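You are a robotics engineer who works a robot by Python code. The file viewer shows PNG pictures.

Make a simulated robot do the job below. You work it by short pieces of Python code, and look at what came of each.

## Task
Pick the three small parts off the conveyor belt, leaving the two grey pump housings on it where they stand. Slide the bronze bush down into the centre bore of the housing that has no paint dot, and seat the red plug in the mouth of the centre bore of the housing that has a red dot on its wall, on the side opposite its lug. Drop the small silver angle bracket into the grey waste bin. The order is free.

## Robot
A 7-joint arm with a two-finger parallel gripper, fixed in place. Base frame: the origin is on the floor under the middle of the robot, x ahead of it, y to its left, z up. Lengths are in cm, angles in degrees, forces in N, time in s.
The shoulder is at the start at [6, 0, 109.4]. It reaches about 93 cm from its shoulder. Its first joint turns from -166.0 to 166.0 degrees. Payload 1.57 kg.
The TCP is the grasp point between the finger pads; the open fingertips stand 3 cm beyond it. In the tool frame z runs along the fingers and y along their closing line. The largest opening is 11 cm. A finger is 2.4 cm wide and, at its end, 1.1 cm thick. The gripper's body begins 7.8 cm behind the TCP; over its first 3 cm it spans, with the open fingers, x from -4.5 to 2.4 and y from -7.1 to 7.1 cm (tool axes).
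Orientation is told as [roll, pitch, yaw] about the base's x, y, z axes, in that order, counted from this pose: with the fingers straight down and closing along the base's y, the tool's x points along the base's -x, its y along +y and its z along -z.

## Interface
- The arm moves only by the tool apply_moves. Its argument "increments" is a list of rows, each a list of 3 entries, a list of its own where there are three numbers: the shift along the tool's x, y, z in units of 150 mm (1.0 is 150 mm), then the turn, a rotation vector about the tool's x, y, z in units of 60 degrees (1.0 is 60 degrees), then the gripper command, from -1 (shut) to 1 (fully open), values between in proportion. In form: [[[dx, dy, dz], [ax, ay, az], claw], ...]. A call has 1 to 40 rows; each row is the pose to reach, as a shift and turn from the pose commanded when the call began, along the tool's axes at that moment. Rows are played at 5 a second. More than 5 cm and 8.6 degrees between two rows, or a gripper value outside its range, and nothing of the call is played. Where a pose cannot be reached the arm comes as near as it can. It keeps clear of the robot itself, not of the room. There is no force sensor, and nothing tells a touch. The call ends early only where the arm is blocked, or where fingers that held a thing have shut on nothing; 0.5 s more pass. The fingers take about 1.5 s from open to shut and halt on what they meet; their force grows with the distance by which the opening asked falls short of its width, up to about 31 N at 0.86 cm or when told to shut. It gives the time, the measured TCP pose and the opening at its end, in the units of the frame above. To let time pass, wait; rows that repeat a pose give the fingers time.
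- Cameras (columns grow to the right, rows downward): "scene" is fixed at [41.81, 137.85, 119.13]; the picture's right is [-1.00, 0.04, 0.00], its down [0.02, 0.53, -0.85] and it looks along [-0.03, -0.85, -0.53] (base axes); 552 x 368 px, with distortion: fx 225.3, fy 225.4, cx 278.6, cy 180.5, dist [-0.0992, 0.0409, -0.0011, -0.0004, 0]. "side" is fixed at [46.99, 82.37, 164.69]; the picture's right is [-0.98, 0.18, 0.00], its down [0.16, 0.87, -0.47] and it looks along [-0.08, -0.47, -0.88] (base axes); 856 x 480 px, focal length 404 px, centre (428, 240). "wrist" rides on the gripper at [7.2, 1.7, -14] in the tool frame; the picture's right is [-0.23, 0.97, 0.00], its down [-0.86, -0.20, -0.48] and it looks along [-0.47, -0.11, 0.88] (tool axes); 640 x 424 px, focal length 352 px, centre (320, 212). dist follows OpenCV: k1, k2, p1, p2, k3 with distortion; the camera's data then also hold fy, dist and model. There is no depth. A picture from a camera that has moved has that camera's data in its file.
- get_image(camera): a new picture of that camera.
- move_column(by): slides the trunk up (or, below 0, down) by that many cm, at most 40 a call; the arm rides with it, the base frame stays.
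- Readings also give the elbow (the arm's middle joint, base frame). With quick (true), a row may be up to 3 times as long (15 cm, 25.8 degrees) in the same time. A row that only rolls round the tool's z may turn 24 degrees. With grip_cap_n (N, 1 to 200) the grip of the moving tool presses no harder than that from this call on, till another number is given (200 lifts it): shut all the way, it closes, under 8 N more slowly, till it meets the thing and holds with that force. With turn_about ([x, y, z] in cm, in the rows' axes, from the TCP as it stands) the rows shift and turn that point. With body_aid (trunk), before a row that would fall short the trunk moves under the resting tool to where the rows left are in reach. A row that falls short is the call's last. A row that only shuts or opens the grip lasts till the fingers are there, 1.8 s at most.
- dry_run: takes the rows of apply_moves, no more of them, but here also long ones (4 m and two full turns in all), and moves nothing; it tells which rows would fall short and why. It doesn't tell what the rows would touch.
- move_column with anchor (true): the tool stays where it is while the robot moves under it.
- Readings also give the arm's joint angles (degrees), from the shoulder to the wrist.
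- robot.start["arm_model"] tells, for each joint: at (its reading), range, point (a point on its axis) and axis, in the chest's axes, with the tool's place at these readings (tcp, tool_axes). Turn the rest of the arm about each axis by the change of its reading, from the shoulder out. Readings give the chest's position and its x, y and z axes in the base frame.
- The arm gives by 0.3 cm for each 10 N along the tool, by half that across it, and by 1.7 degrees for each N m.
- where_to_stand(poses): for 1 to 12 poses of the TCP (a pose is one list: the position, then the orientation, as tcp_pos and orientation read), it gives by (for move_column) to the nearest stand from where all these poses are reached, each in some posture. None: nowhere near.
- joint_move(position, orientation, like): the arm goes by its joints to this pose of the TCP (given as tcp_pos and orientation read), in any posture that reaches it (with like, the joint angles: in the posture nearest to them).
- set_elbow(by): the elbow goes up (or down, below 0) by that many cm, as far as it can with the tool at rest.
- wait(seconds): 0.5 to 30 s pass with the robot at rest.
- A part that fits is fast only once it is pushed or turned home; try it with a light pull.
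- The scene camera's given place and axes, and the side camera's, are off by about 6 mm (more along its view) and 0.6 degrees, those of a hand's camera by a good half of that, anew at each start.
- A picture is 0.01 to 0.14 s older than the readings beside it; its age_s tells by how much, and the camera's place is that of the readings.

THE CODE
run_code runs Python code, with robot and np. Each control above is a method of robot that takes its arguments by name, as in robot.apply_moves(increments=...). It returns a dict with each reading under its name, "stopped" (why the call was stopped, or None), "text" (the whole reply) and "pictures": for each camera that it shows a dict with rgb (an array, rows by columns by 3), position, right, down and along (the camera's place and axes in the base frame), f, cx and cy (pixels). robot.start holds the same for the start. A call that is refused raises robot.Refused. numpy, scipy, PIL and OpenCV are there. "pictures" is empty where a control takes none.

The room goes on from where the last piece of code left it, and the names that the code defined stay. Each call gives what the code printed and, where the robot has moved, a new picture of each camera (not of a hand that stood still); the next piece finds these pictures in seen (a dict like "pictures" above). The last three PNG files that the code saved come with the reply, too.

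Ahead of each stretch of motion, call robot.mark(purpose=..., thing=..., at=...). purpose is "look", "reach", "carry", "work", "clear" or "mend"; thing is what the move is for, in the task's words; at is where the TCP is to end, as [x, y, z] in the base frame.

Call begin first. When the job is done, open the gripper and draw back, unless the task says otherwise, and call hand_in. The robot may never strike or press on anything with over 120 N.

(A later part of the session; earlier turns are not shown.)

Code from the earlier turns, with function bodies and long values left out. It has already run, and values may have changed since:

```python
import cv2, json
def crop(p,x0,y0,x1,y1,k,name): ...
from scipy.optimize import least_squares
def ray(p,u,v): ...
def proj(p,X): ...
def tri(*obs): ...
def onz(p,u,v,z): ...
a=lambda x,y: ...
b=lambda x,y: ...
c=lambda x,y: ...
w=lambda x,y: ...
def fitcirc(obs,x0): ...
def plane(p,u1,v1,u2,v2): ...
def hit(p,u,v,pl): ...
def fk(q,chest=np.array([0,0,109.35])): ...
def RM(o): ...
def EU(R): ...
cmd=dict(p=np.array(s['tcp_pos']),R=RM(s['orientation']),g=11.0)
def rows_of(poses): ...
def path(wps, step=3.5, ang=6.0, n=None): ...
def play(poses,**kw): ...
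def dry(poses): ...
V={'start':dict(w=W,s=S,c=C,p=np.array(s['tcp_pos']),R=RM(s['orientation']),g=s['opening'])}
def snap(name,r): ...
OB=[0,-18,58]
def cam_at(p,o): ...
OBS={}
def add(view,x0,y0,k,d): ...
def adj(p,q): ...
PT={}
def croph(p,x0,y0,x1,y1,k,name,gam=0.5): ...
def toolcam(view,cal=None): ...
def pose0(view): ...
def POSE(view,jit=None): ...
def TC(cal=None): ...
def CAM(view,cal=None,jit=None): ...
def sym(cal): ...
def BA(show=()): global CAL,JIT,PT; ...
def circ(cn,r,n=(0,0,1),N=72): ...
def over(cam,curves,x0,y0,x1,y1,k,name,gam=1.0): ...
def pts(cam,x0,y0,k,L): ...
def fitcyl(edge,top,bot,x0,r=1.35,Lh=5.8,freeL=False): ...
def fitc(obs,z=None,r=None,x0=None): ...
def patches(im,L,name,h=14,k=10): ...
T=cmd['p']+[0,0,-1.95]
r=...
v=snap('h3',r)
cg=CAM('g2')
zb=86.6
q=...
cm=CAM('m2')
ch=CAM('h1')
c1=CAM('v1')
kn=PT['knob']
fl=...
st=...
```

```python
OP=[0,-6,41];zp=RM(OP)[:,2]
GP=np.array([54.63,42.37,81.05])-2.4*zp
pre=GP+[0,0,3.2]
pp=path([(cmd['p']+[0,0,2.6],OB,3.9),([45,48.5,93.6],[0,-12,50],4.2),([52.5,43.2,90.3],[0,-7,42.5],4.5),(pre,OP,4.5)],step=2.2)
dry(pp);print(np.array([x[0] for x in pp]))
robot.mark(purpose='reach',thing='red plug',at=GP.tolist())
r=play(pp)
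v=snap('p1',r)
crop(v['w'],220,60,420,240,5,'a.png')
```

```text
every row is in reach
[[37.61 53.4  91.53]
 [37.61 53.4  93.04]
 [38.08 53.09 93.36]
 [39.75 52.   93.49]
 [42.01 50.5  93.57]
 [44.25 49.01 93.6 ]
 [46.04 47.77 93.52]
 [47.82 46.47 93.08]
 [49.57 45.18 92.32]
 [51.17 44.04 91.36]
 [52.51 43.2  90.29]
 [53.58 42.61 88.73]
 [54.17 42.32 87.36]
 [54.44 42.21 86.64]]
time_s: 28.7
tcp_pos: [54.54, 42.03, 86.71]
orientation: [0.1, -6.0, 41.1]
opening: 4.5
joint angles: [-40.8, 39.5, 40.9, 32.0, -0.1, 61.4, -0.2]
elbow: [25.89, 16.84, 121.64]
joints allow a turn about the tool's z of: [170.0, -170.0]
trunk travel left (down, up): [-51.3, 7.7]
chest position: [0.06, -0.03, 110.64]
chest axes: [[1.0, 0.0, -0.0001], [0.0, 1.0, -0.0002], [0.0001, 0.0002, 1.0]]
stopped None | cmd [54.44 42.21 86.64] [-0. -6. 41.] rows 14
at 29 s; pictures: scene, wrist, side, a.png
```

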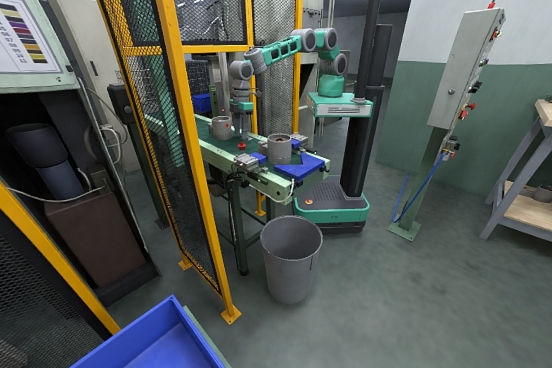

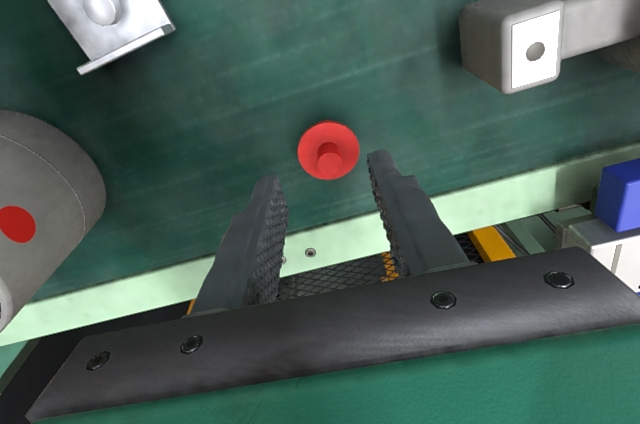

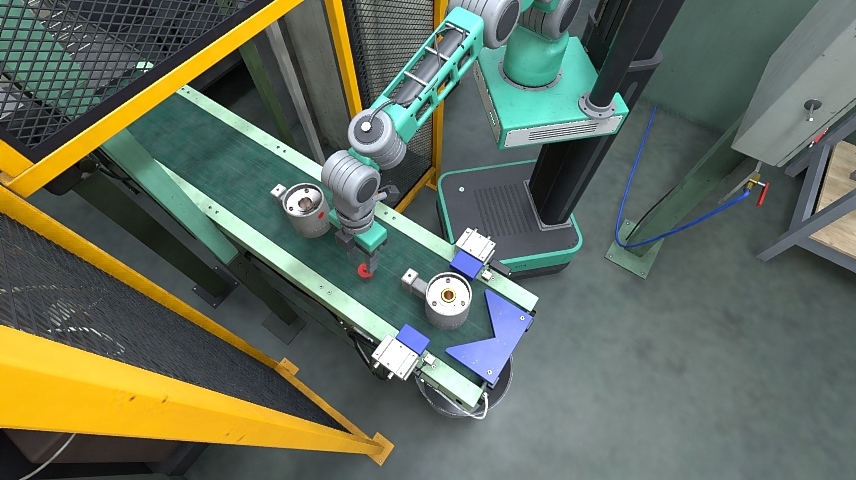

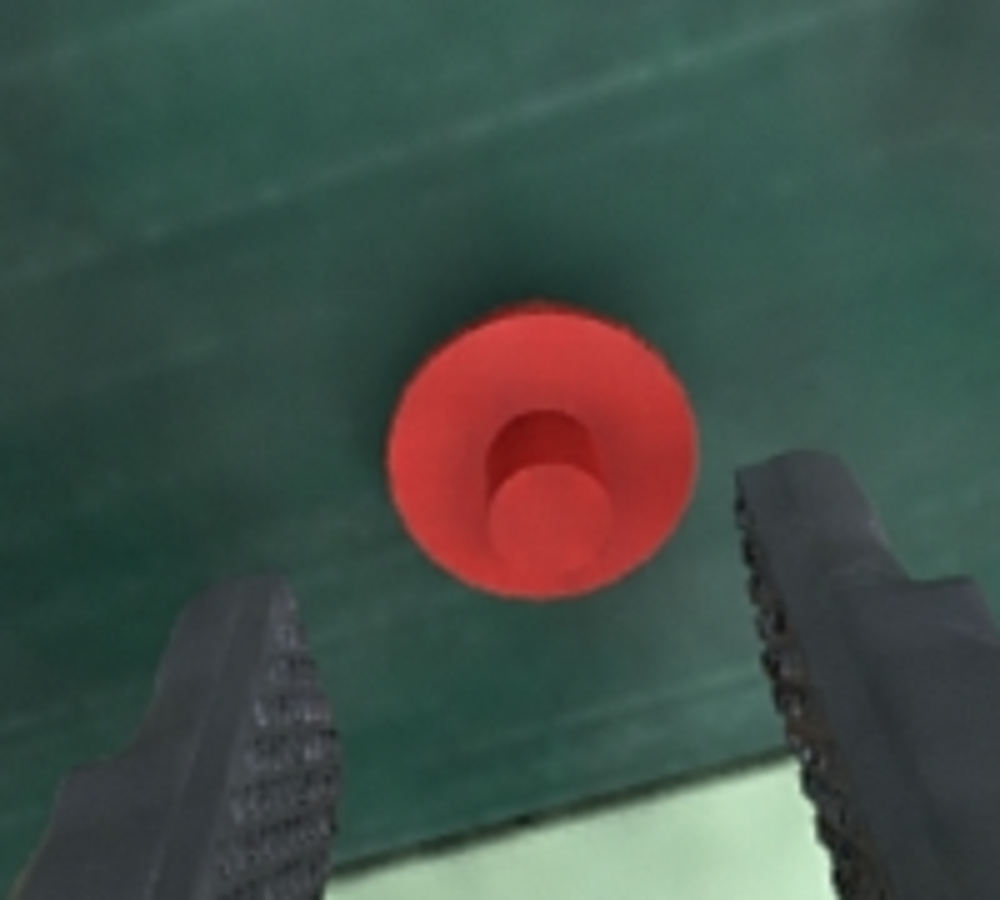

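```python
add('p1',220,60,5,dict(knob=(550,520)));add('p1',0,0,1,dict(lugP=(536,50.5),r4=(310.3,252.4),bk3=(78.5,71.5)))
BA(['knob','lugP','bk3','bk1','bk2'])
kn=PT['knob'];off=POSE('p1')[0]-cmd['p'];print('off',off, 'knob in tool',POSE('p1')[1].T@(kn-POSE('p1')[0]))
GP=np.array([kn[0],kn[1],kn[2]-0.7])-2.4*zp-off*[.8,.8,.5]
robot.mark(purpose='reach',thing='red plug',at=GP.tolist())
r=play(path([(GP,OP,4.5)],n=6))
v=snap('p2',r)
crop(v['w'],220,80,420,260,5,'a.png')
```

```text
cal [-0.4  -0.16  0.09  0.05  0.26  0.14 -0.29 -0.03  0.32  0.18 -0.14 -0.14  0.11 -0.22  0.12  0.44  0.18 -0.15] sd [0.02 0.14 0.18 0.13 0.12 0.08] rms 0.528420649529578 sym [ 0.09  0.25 -0.22 -0.39]
{'g2': array([-0.02, -0.01,  0.03,  0.02,  0.01,  0.01]), 'h1': array([-0.03,  0.07,  0.02,  0.03, -0.07,  0.07]), 'h3': array([ 0.03, -0.02, -0.02, -0.02, -0.  ,  0.01]), 'm2': array([-0.06,  0.01,  0.06,  0.01,  0.02,  0.03]), 'p1': array([ 0.04, -0.02,  0.01,  0.01, -0.03,  0.03]), 'start': array([-0.  , -0.01,  0.  , -0.01, -0.  , -0.01]), 'v1': array([-0.04,  0.04, -0.04, -0.01,  0.11, -0.  ]), 'v2': array([ 0.09, -0.04, -0.07, -0.01, -0.02, -0.16])}
knob [54.63 42.4  81.75] {'S': 1.0, 'C': 0.3, 'v1': 0.2, 'v2': 0.4, 'm2': 0.2, 'h1': 0.4, 'p1': 0.3}
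bk1 [54.39 26.23 78.73] {'S': 0.1, 'v1': 0.1}
bk2 [50.39 29.53 78.91] {'S': 0.1, 'v1': 0.1}
bk3 [56.55 28.76 80.27] {'S': 0.3, 'v1': 0.2, 'p1': 0.1}
lugP [45.11 47.05 83.74] {'S': 0.5, 'v1': 0.3, 'h1': 0.1, 'h3': 0.1, 'p1': 0.0}
off [ 0.21 -0.21  0.06] knob in tool [0.28 0.32 4.95]
time_s: 30.3
tcp_pos: [54.31, 42.3, 83.53]
orientation: [0.0, -6.2, 41.1]
opening: 4.5
joint angles: [-41.2, 42.4, 41.3, 31.6, 0.0, 58.5, 0.1]
elbow: [26.0, 17.54, 120.08]
joints allow a turn about the tool's z of: [170.0, -170.0]
trunk travel left (down, up): [-51.3, 7.7]
chest position: [0.05, -0.04, 110.64]
chest axes: [[1.0, 0.0, 0.0], [0.0, 1.0, -0.0001], [0.0, 0.0001, 1.0]]
stopped None | cmd [54.27 42.41 83.4 ] [-0. -6. 41.] rows 6
at 30 s; pictures: scene, wrist, side, a.png
```

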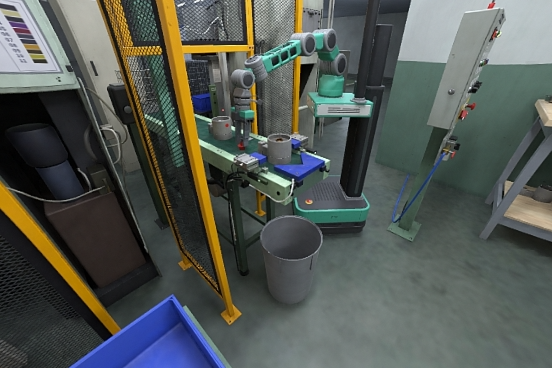

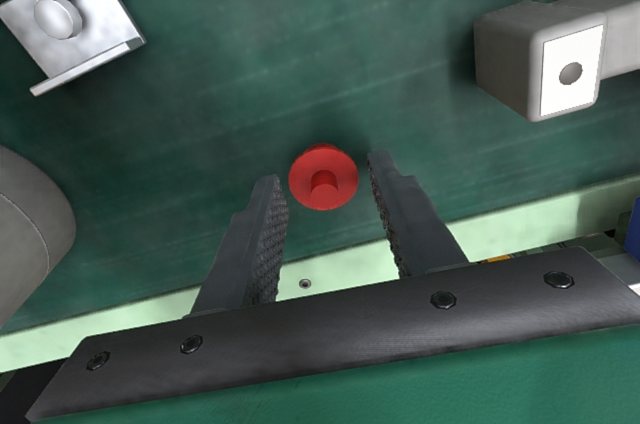

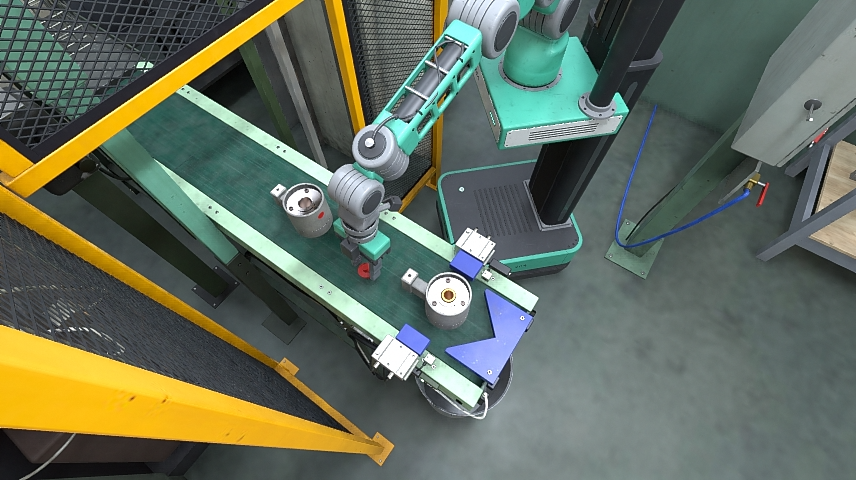

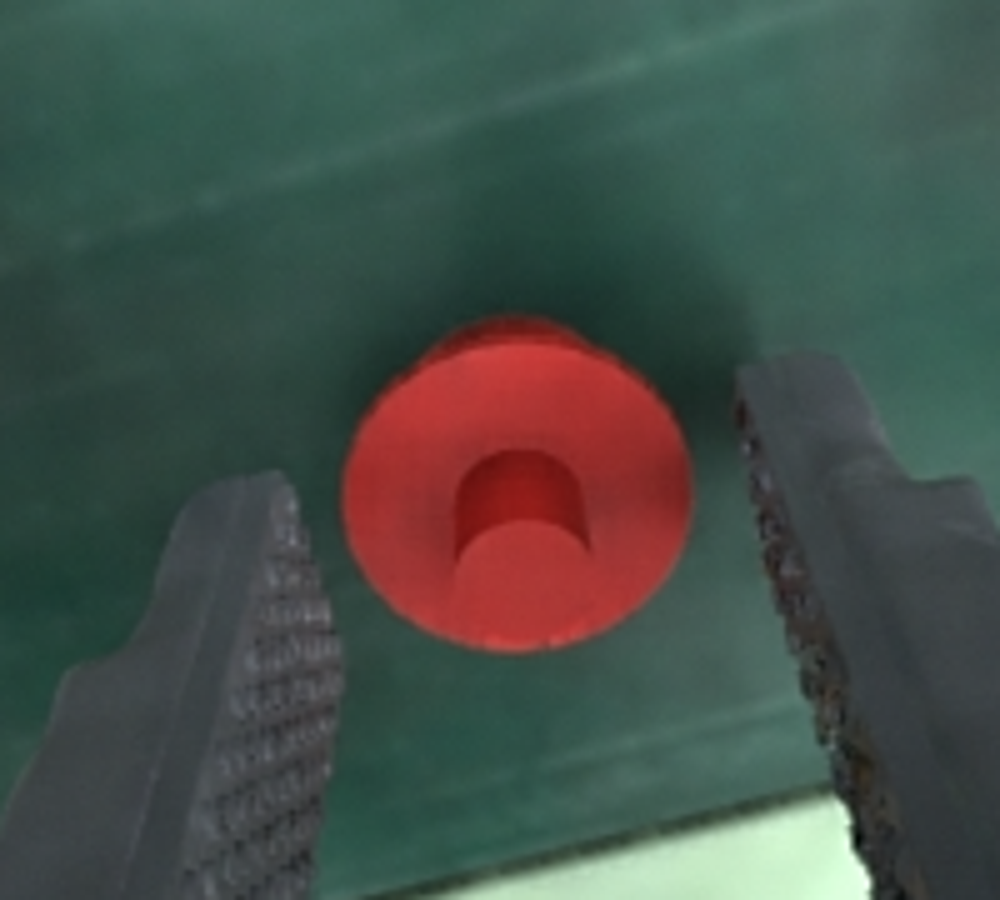

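```python
r=play([(cmd['p'],cmd['R'],0)])
v=snap('p3',r);crop(v['w'],220,80,420,260,4,'b.png')
if 1.1<r['opening']<1.8:
    OD=[0,-6,23.5];zd=RM(OD)[:,2]
    HD=np.array([66.18,26.04,81.05+10.1])-2.4*zd+[-0.05,0.1,0]
    pp=path([(cmd['p']+[0.5,-0.8,4.5],[0,-6,40],0),([60,35,94.6],[0,-6,32],0),(HD+[-1.5,2,1.3],[0,-6,25.5],0),(HD,OD,0)],step=2.4)
    dry(pp)
    robot.mark(purpose='carry',thing='red plug',at=(HD-[0,0,3.4]).tolist())
    r=play(pp)
    v=snap('d1',r)
    croph(v['w'],200,40,460,280,4,'a.png',0.8);crop(v['s'],260,150,360,250,9,'c.png')
```

```text
time_s: 31.3
tcp_pos: [54.31, 42.35, 83.57]
orientation: [0.0, -6.2, 41.1]
opening: 1.25
joint angles: [-41.3, 42.6, 41.2, 31.5, 0.0, 58.6, 0.1]
elbow: [26.0, 17.54, 120.08]
joints allow a turn about the tool's z of: [170.0, -170.0]
trunk travel left (down, up): [-51.3, 7.7]
chest position: [0.05, -0.03, 110.64]
chest axes: [[1.0, 0.0, 0.0], [0.0, 1.0, -0.0002], [0.0, 0.0002, 1.0]]
stopped None | cmd [54.27 42.41 83.4 ] [-0. -6. 41.] rows 1
every row is in reach
time_s: 34.6
tcp_pos: [65.91, 25.85, 93.56]
orientation: [-0.1, -6.0, 23.3]
opening: 1.25
joint angles: [-23.4, 39.5, 33.7, 31.6, 0.2, 69.3, 0.0]
elbow: [29.77, 10.55, 123.79]
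joints allow a turn about the tool's z of: [170.0, -170.0]
trunk travel left (down, up): [-51.3, 7.7]
chest position: [0.03, -0.04, 110.64]
chest axes: [[1.0, 0.0, 0.0002], [0.0, 1.0, -0.0001], [-0.0002, 0.0001, 1.0]]
stopped None | cmd [65.9  26.04 93.54] [ 0.  -6.  23.5] rows 14
at 35 s; pictures: scene, wrist, side, b.png, a.png, c.png
```

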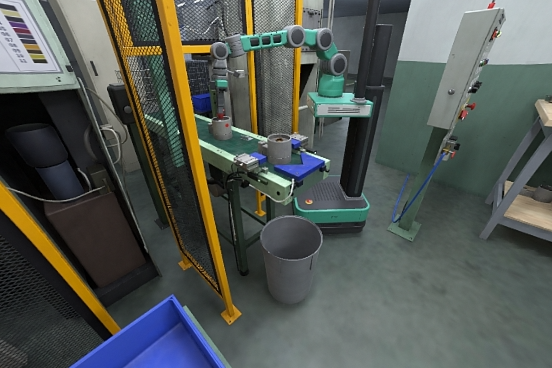

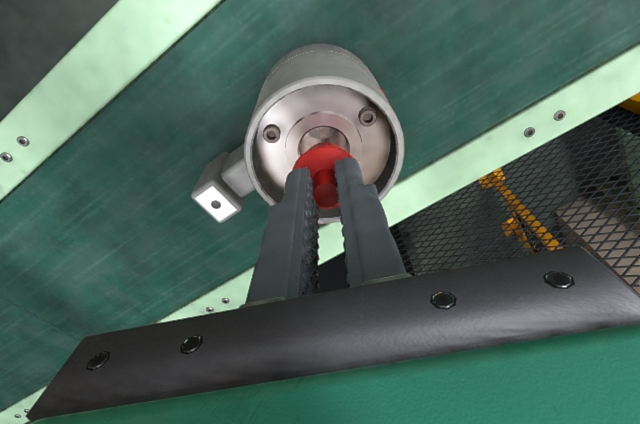

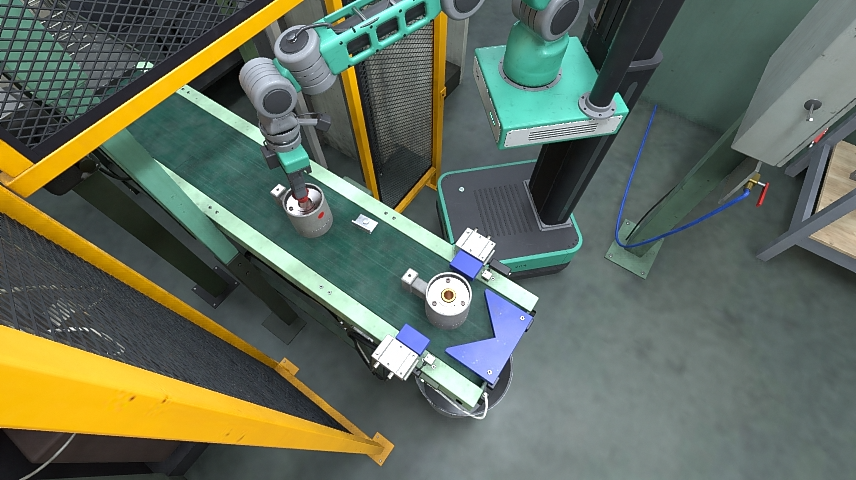

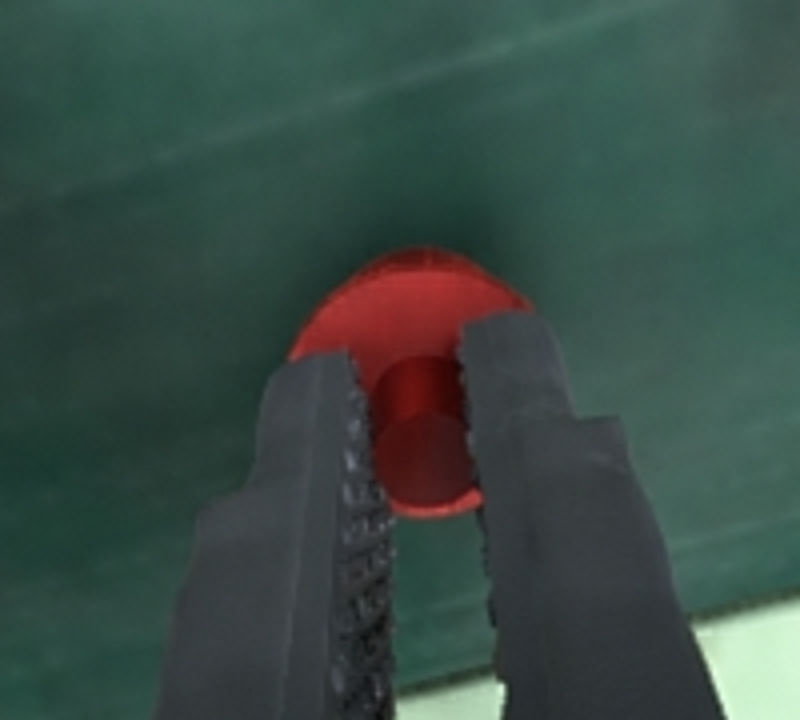

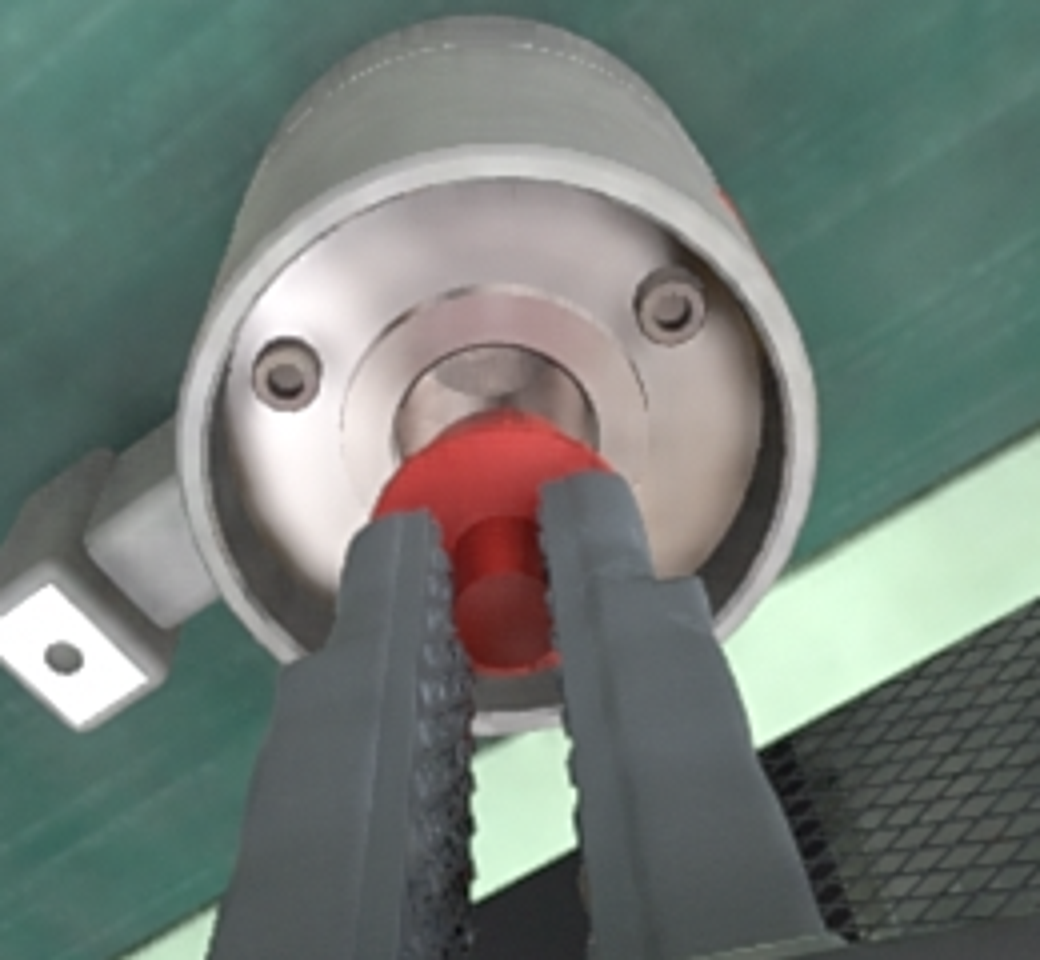

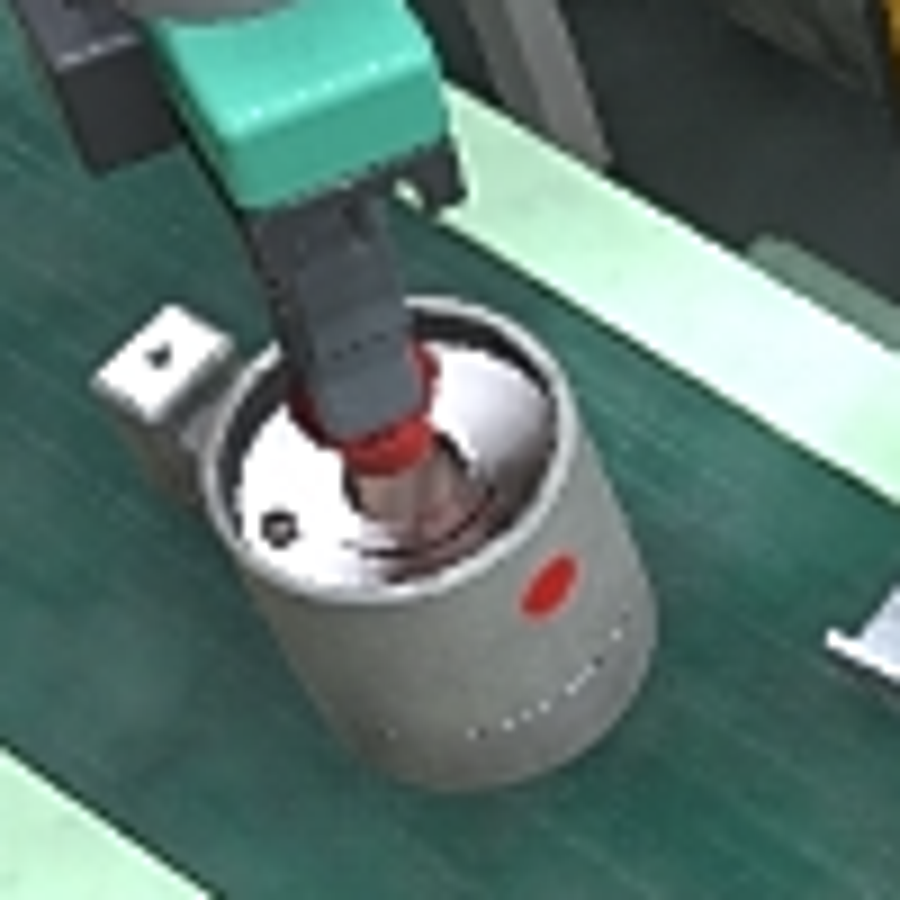

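```python
OBS['sD2'].update(OBS.pop('sD2b'))
add('d1',200,40,4,dict(sD1=(285,378),sD3b=(672,312),lugD=(64,657)))
add('d1',0,0,1,dict(r3=(529.8,132),r4=(559.4,115.8)))
add('p2',220,80,5,dict(knob=(523,579)));add('p2',0,0,1,dict(lugP=(570.5,73.3),r4=(305.3,284)))
BA(['sD1','sD2','sD3b','boreD','knob','lugD','lugP'])
print('screw centre',(PT['sD1']+PT['sD2']+PT['sD3b'])/3)
cd=CAM('d1');pd_,Rd=POSE('d1');p2,R2=POSE('p2')
for zz in (86.5,86.6,86.7): print(zz,fitc(pts(cd,200,40,4,[(392,440),(403,398),(440,357),(495,343),(550,358),(587,395),(600,440)]),z=zz,x0=[66,26,1.6]))
c2=CAM('p2')
fl=pts(c2,220,80,5,[(343,495),(520,344),(692,495),(520,653),(392,392),(640,385),(395,605),(640,608)])
print('flange at pick',fitc(fl,z=80.21,x0=[54,42,1.8]))
zf=80.21+pd_[2]-p2[2]
print('flange now',zf,fitc(pts(cd,200,40,4,[(373,515),(420,455),(505,429),(570,441),(610,468),(510,677)]),z=zf,x0=[66,26,1.8]))
print('knob by pose',pd_+Rd@R2.T@(PT['knob']-p2),'pose',pd_)
crop(cd,280,110,370,220,10,'a.png')
```

```text
cal [-0.4  -0.15  0.03  0.07  0.28  0.15 -0.34 -0.07  0.29  0.16 -0.1  -0.15  0.12 -0.24  0.11  0.44  0.19 -0.17] sd [0.02 0.12 0.15 0.11 0.1  0.07] rms 0.5360124150604463 sym [ 0.06  0.23 -0.08 -0.26]
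{'d1': array([0.02, 0.02, 0.06, 0.02, 0.  , 0.01]), 'g2': array([-0.02, -0.03,  0.02,  0.04,  0.  ,  0.01]), 'h1': array([-0.03,  0.08,  0.02,  0.04, -0.06,  0.07]), 'h3': array([ 0.03, -0.01, -0.03, -0.01, -0.  ,  0.01]), 'm2': array([-0.05, -0.01,  0.08, -0.03,  0.02,  0.06]), 'p1': array([ 0.05, -0.02, -0.03,  0.02, -0.03,  0.02]), 'p2': array([-0.06,  0.01,  0.03, -0.02,  0.02, -0.  ]), 'start': array([-0.01, -0.02, -0.  , -0.02,  0.01, -0.02]), 'v1': array([-0.02,  0.03, -0.07,  0.01,  0.13, -0.01]), 'v2': array([ 0.07, -0.04, -0.09,  0.  , -0.04, -0.21])}
boreD [66.14 25.96 86.58] {'S': 0.5, 'v1': 0.3}
lugD [73.15 19.02 83.82] {'S': 0.4, 'v1': 0.1, 'd1': 0.1}
sD1 [65.55 22.76 86.9 ] {'S': 0.3, 'v1': 0.1, 'd1': 0.1}
sD2 [69.29 27.16 86.89] {'S': 0.2, 'v1': 0.4, 'v2': 0.3, 'g2': 0.0, 'm2': 0.2}
knob [54.59 42.39 81.78] {'S': 1.0, 'C': 0.2, 'v1': 0.3, 'v2': 0.3, 'm2': 0.2, 'h1': 0.4, 'p1': 0.4, 'p2': 0.4}
lugP [45.1  47.04 83.76] {'S': 0.5, 'v1': 0.3, 'h1': 0.1, 'h3': 0.1, 'p1': 0.1, 'p2': 0.1}
sD3b [63.68 28.18 86.77] {'g2': 0.1, 'm2': 0.1, 'd1': 0.2}
screw centre [66.17 26.03 86.85]
86.5 (array([66.24, 26.05,  1.61]), 0.025)
86.6 (array([66.19, 26.04,  1.6 ]), 0.025)
86.7 (array([66.15, 26.03,  1.59]), 0.025)
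flange at pick (array([54.63, 42.43,  1.86]), 0.038)
flange now 90.31945426703417 (array([66.18, 26.03,  1.87]), 0.012)
knob by pose [66.23 25.89 91.89] pose [65.93 25.88 93.6 ]
at 35 s; pictures: a.png
```

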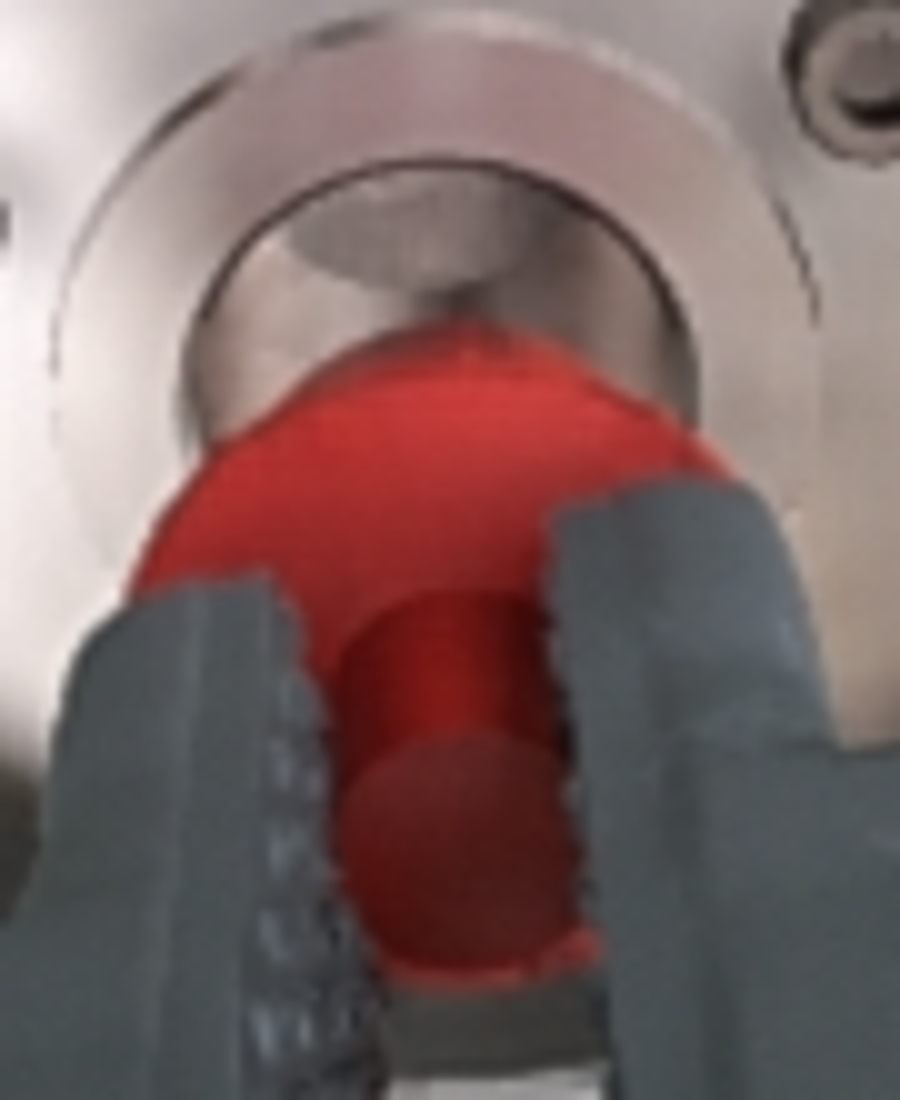

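```python
T=cmd['p']+[0,0,-3.4]
robot.mark(purpose='carry',thing='red plug',at=T.tolist())
r=play(path([(T,OD,0)],n=10))
v=snap('d2',r)
croph(v['w'],200,40,460,280,4,'a.png',0.8);crop(v['s'],260,150,360,250,9,'c.png')
```

```text
time_s: 36.9
tcp_pos: [65.95, 26.03, 90.14]
orientation: [-0.1, -6.0, 23.3]
opening: 1.24
joint angles: [-23.6, 41.5, 34.8, 31.9, 0.3, 65.8, 0.0]
elbow: [29.8, 10.75, 122.64]
joints allow a turn about the tool's z of: [170.0, -170.0]
trunk travel left (down, up): [-51.3, 7.7]
chest position: [0.04, -0.05, 110.64]
chest axes: [[1.0, 0.0, 0.0001], [0.0, 1.0, 0.0], [-0.0001, 0.0, 1.0]]
stopped None | cmd [65.9  26.04 90.14] [ 0.  -6.  23.5] rows 10
at 37 s; pictures: scene, wrist, side, a.png, c.png
```

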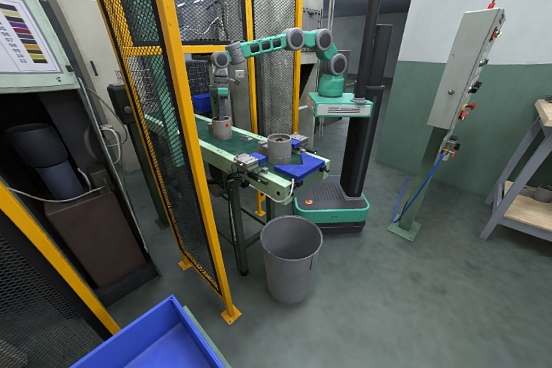

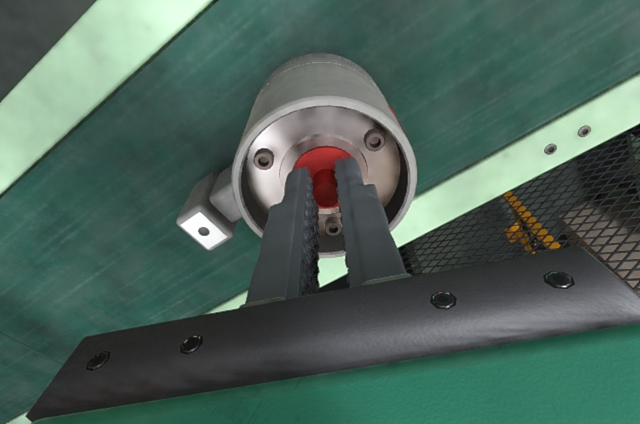

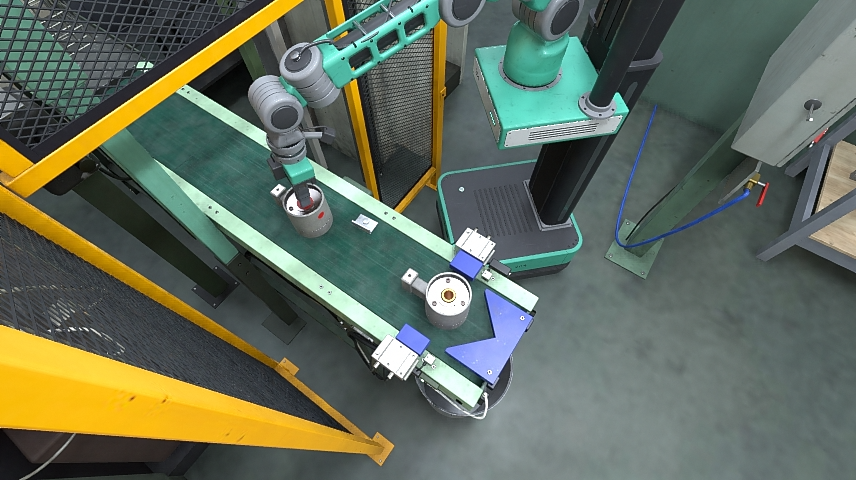

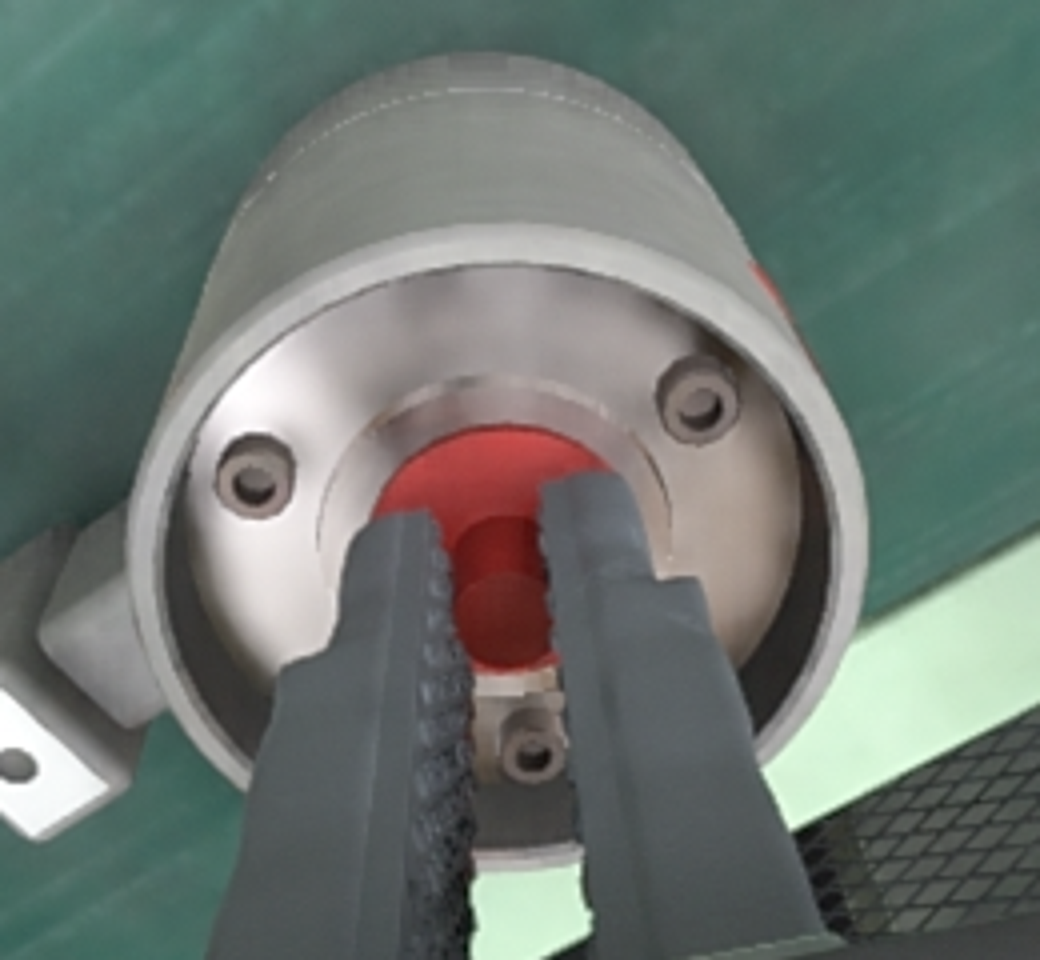

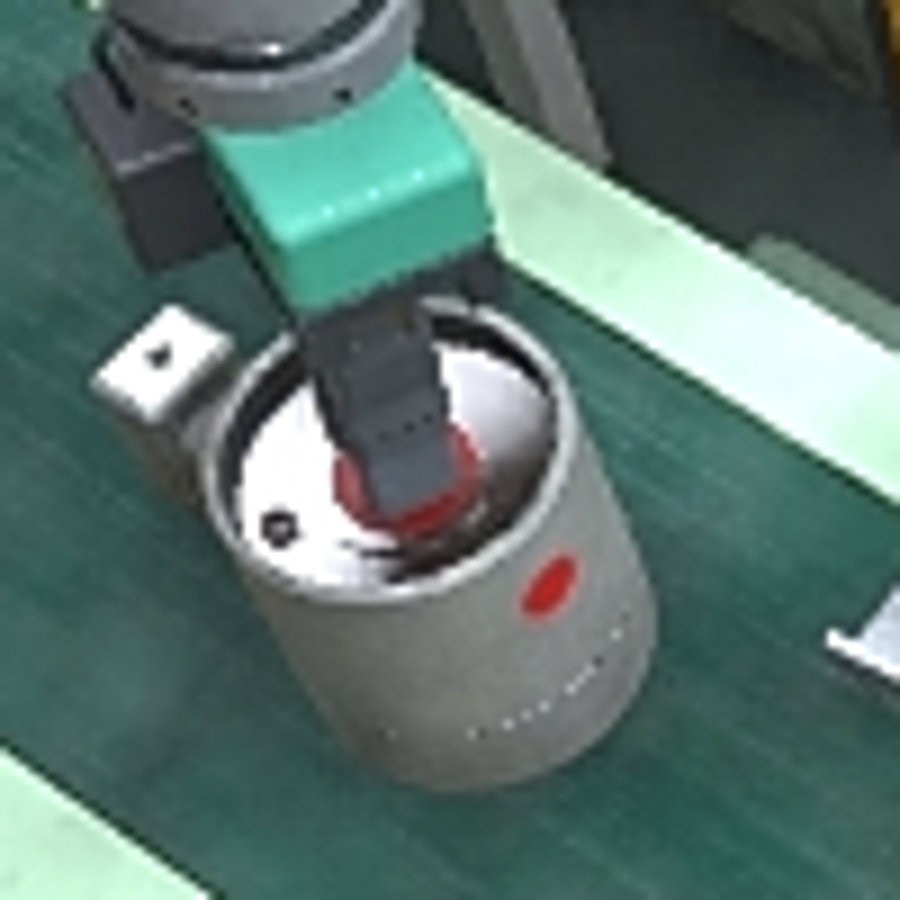

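```python
def rel(a_,b_):
    A=cv2.cvtColor(V[a_]['w']['rgb'],cv2.COLOR_RGB2GRAY);B=cv2.cvtColor(V[b_]['w']['rgb'],cv2.COLOR_RGB2GRAY)
    names=['sD1','sD3b','sD2','lugD','r3','r4'];ca=CAM(a_)
    p0=proj(ca,np.array([PT[n] for n in names])).astype(np.float32)
    p1,st,_=cv2.calcOpticalFlowPyrLK(A,B,p0,None,winSize=(19,19),maxLevel=1)
    X=np.array([PT[n] for n in names])
    f=least_squares(lambda t:(proj(ca,X-t)-p1).ravel(),np.zeros(3))
    q0=np.float32([[322,147],[326,170]]);q1,_,_=cv2.calcOpticalFlowPyrLK(V[a_]['w']['rgb'][:,:,0].copy(),V[b_]['w']['rgb'][:,:,0].copy(),q0,None,winSize=(15,15),maxLevel=0)
    print('hand moved',np.round(f.x,3).tolist(),'res',np.abs(f.fun).max().round(2),'flow',(p1-p0).round(1).tolist(),'plug in hand',(q1-q0).round(1).tolist())
zc=cmd['p'].copy()
T=cmd['p']+[0,0,-0.8]
robot.mark(purpose='work',thing='red plug',at=T.tolist())
r=play(path([(T,OD,0)],n=4))
v=snap('d3',r);rel('d2','d3')
croph(v['w'],200,40,460,280,4,'a.png',0.8)
```

```text
time_s: 37.9
tcp_pos: [65.94, 26.03, 90.11]
orientation: [-0.1, -6.3, 23.3]
opening: 1.24
joint angles: [-23.6, 41.3, 35.0, 32.1, 0.4, 65.3, -0.1]
elbow: [29.8, 10.75, 122.64]
joints allow a turn about the tool's z of: [170.0, -170.0]
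trunk travel left (down, up): [-51.3, 7.7]
chest position: [-0.11, 0.05, 110.53]
chest axes: [[1.0, 0.0, 0.001], [0.0, 1.0, 0.0003], [-0.001, -0.0003, 1.0]]
stopped None | cmd [65.9  26.04 89.34] [ 0.  -6.  23.5] rows 4
hand moved [0.033, 0.027, -0.041] res 0.47 flow [[-0.6000000238418579, 0.10000000149011612], [-0.4000000059604645, 0.10000000149011612], [-0.30000001192092896, -0.10000000149011612], [-0.4000000059604645, -0.5], [0.30000001192092896, -0.6000000238418579], [0.5, -0.6000000238418579]] plug in hand [[2.299999952316284, 0.0], [-0.800000011920929, -0.30000001192092896]]
at 38 s; pictures: scene, wrist, side, a.png
```

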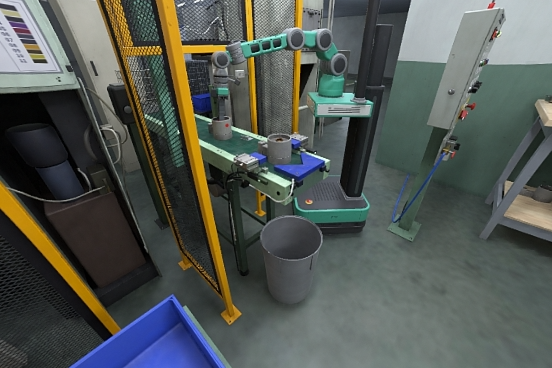

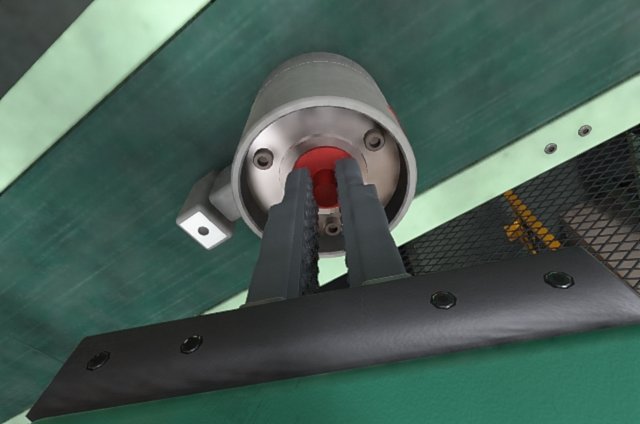

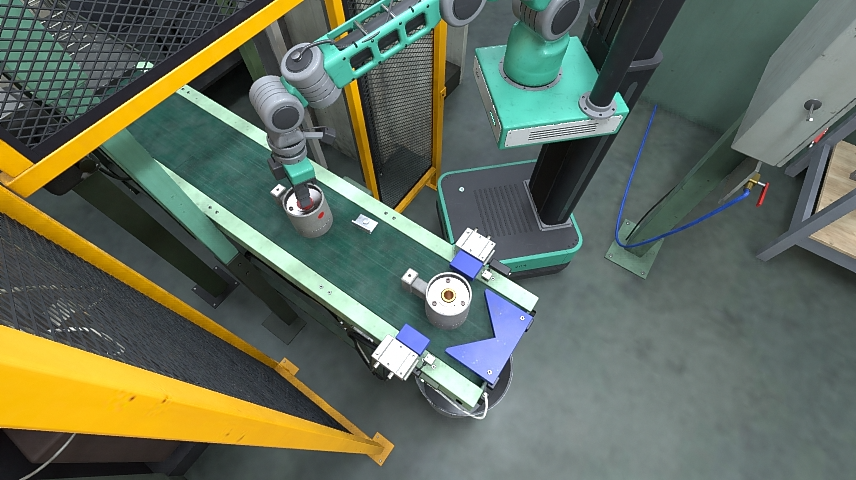

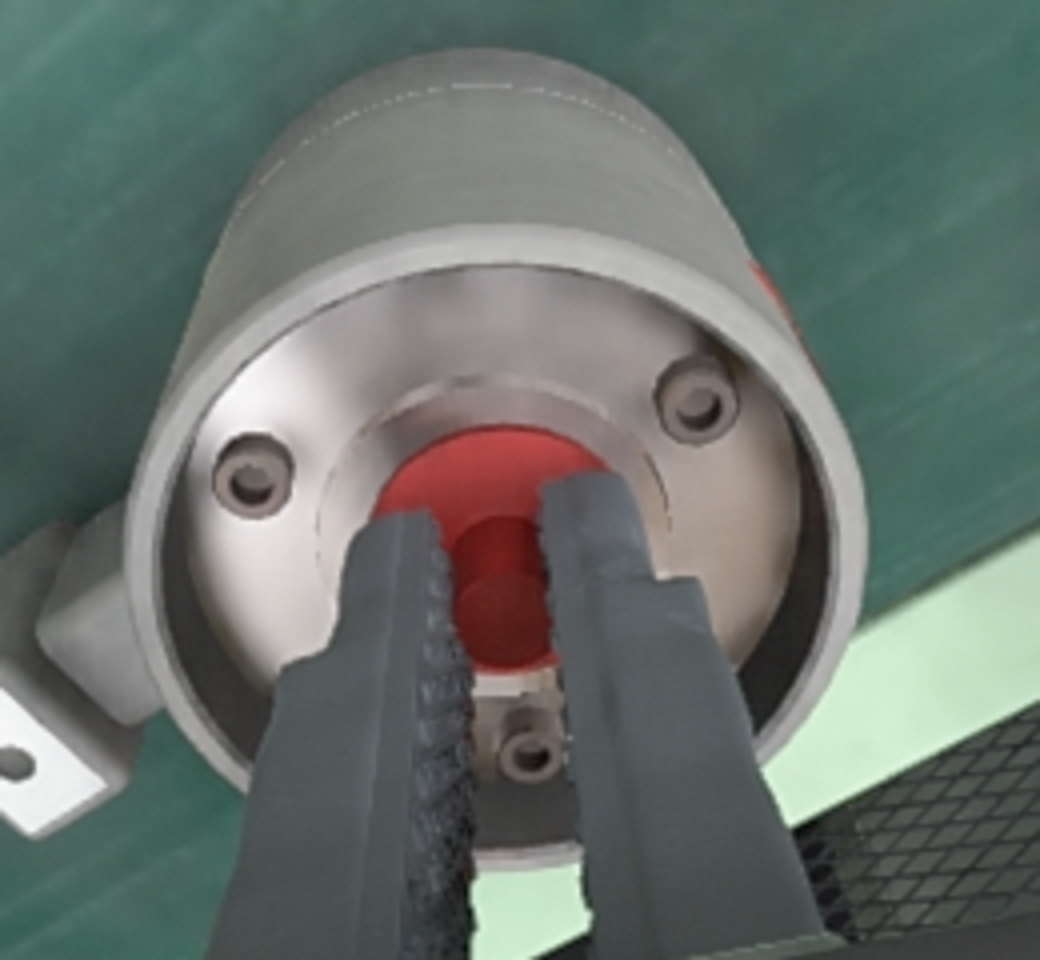

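```python
T=zc+[0,0,0.17]
robot.mark(purpose='work',thing='red plug',at=T.tolist())
r=play(path([(T,OD,0)],n=4))
v=snap('d4',r);rel('d2','d4')
croph(v['w'],200,40,460,280,4,'a.png',0.8)
```

```text
time_s: 39.2
tcp_pos: [65.82, 25.78, 90.21]
orientation: [0.0, -6.0, 23.3]
opening: 1.24
joint angles: [-23.4, 40.3, 37.6, 29.5, 0.0, 66.5, 0.1]
elbow: [30.03, 10.43, 122.12]
joints allow a turn about the tool's z of: [170.0, -170.0]
trunk travel left (down, up): [-51.3, 7.7]
chest position: [0.05, 0.09, 110.53]
chest axes: [[1.0, -0.0001, -0.0001], [0.0001, 1.0, -0.0002], [0.0001, 0.0002, 1.0]]
stopped None | cmd [65.9  26.04 90.31] [ 0.  -6.  23.5] rows 4
hand moved [-0.059, -0.119, 0.049] res 0.24 flow [[2.4000000953674316, 1.0], [2.0999999046325684, 1.100000023841858], [1.5, 0.6000000238418579], [2.0, 0.5], [0.5, 0.5], [0.5, 0.5]] plug in hand [[2.0999999046325684, -0.0], [-0.800000011920929, -0.30000001192092896]]
at 39 s; pictures: scene, wrist, side, a.png
```

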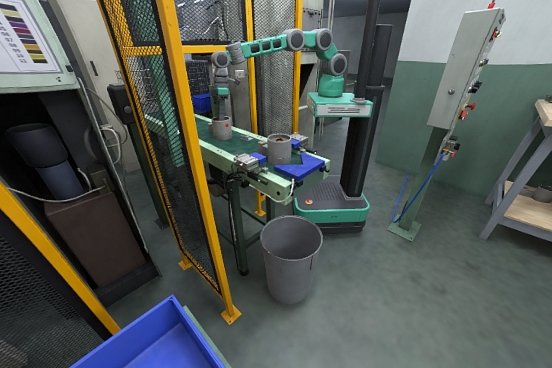

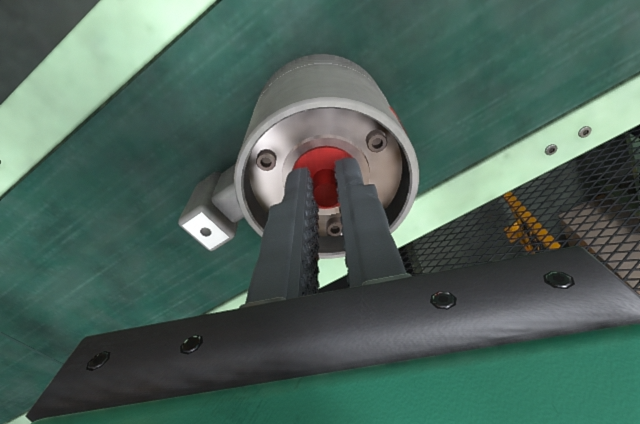

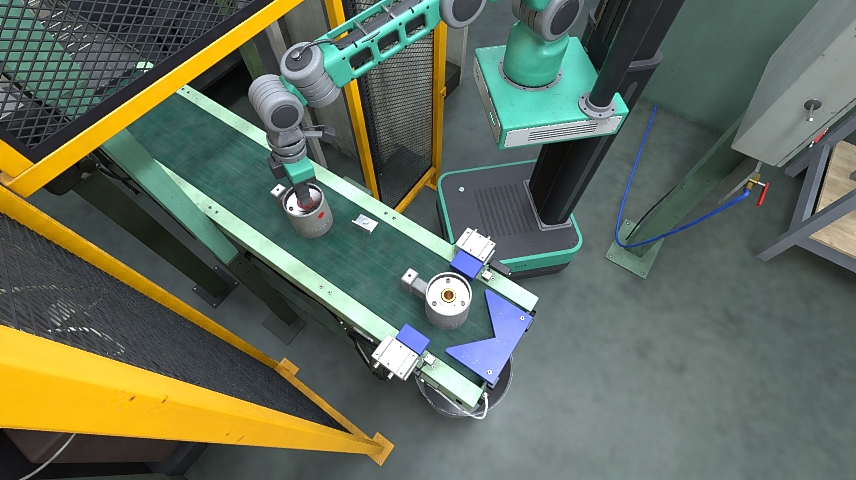

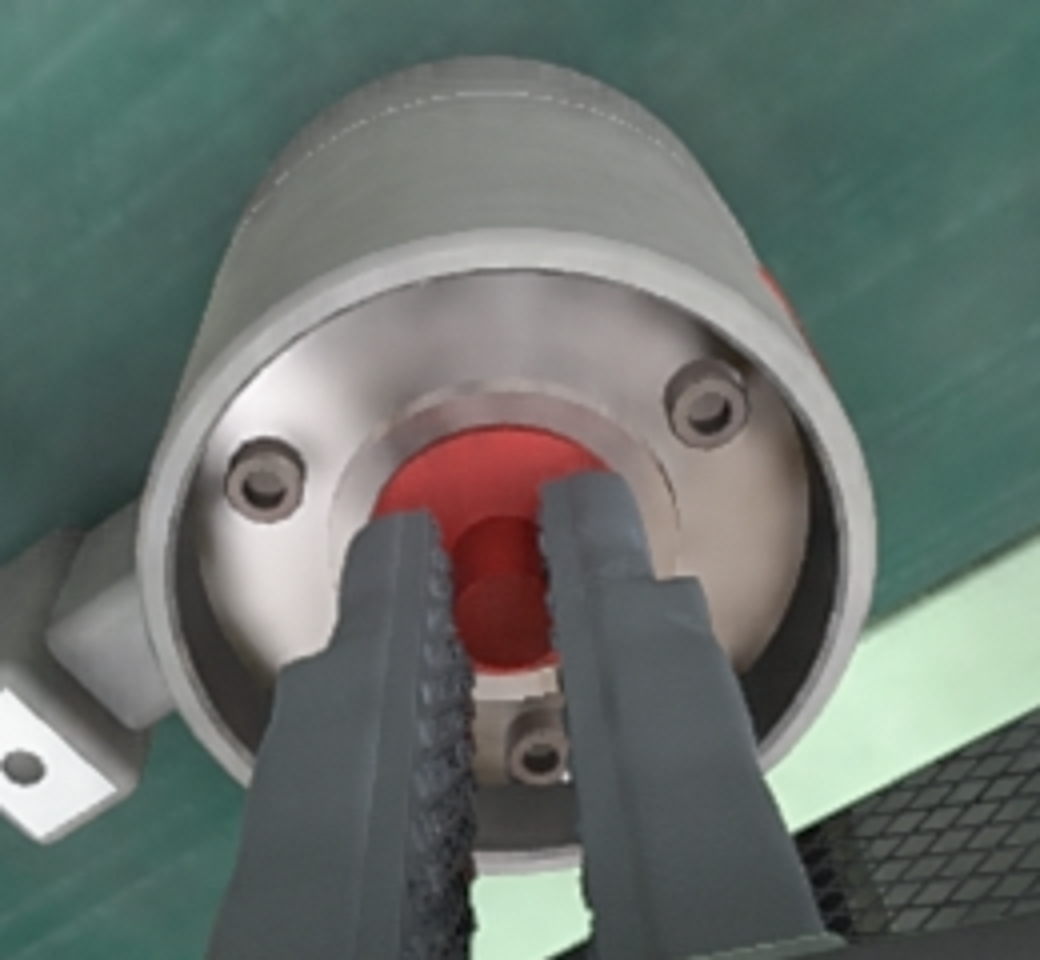

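```python
add('d2',200,40,4,dict(sD1=(254,484),sD3b=(701,406),sD2=(533,758),lugD=(17,765)))
BA(['sD1','sD2','sD3b','knob'])
crop(V['h3']['w'],0,120,76,190,13,'a.png');croph(V['d3']['w'],270,120,380,240,9,'b.png',0.7);crop(V['g2']['w'],570,20,640,115,10,'c.png')
ch_=pts(CAM('g2'),60,0,4,[(108,190),(150,75),(300,13),(480,62),(600,175),(651,330),(600,460),(450,513),(280,465),(160,350)])+pts(CAM('d1'),280,110,10,[(178,400),(205,295),(290,200),(440,155),(570,190),(665,285),(702,400)])+pts(CAM('m2'),110,0,5,[(115,30),(165,190),(280,295),(420,331),(545,280),(602,150),(572,15)])
print('boss face',fitcirc(ch_,[66.2,26,86.6,1.6]))
print('d2 pose',POSE('d2')[0],'p2 pose',POSE('p2')[0])
```

```text
cal [-0.4  -0.13  0.02  0.07  0.29  0.15 -0.37 -0.08  0.26  0.16 -0.08 -0.19  0.13 -0.24  0.09  0.44  0.19 -0.2 ] sd [0.02 0.12 0.14 0.11 0.09 0.07] rms 0.5367638470009847 sym [ 0.07  0.21 -0.06 -0.24]
{'d1': array([0.03, 0.03, 0.03, 0.03, 0.01, 0.02]), 'd2': array([-0.01, -0.  ,  0.03, -0.02, -0.02, -0.02]), 'g2': array([-0.02, -0.03,  0.03,  0.05, -0.01,  0.01]), 'h1': array([-0.03,  0.08,  0.02,  0.04, -0.05,  0.07]), 'h3': array([ 0.03, -0.01, -0.03, -0.01, -0.  ,  0.02]), 'm2': array([-0.05, -0.01,  0.09, -0.04,  0.02,  0.05]), 'p1': array([ 0.05, -0.02, -0.04,  0.02, -0.03,  0.03]), 'p2': array([-0.06,  0.01,  0.03, -0.02,  0.02,  0.  ]), 'start': array([-0.01, -0.03, -0.  , -0.03,  0.01, -0.02]), 'v1': array([-0.01,  0.03, -0.08,  0.02,  0.14,  0.  ]), 'v2': array([ 0.09, -0.05, -0.08,  0.  , -0.03, -0.2 ])}
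sD1 [65.56 22.77 86.91] {'S': 0.3, 'v1': 0.2, 'd1': 0.1, 'd2': 0.2}
sD2 [69.32 27.16 86.86] {'S': 0.2, 'v1': 0.3, 'v2': 0.3, 'g2': 0.1, 'm2': 0.3, 'd2': 0.2}
knob [54.59 42.4  81.79] {'S': 1.1, 'C': 0.2, 'v1': 0.3, 'v2': 0.4, 'm2': 0.2, 'h1': 0.3, 'p1': 0.4, 'p2': 0.4}
sD3b [63.72 28.21 86.63] {'g2': 0.2, 'm2': 0.2, 'd1': 0.1, 'd2': 0.3}
boss face (array([66.21, 26.03, 86.61,  1.62]), np.float64(0.040123409955700406))
d2 pose [65.89 26.   90.16] p2 pose [54.3  42.29 83.49]
at 39 s; pictures: a.png, b.png, c.png
```

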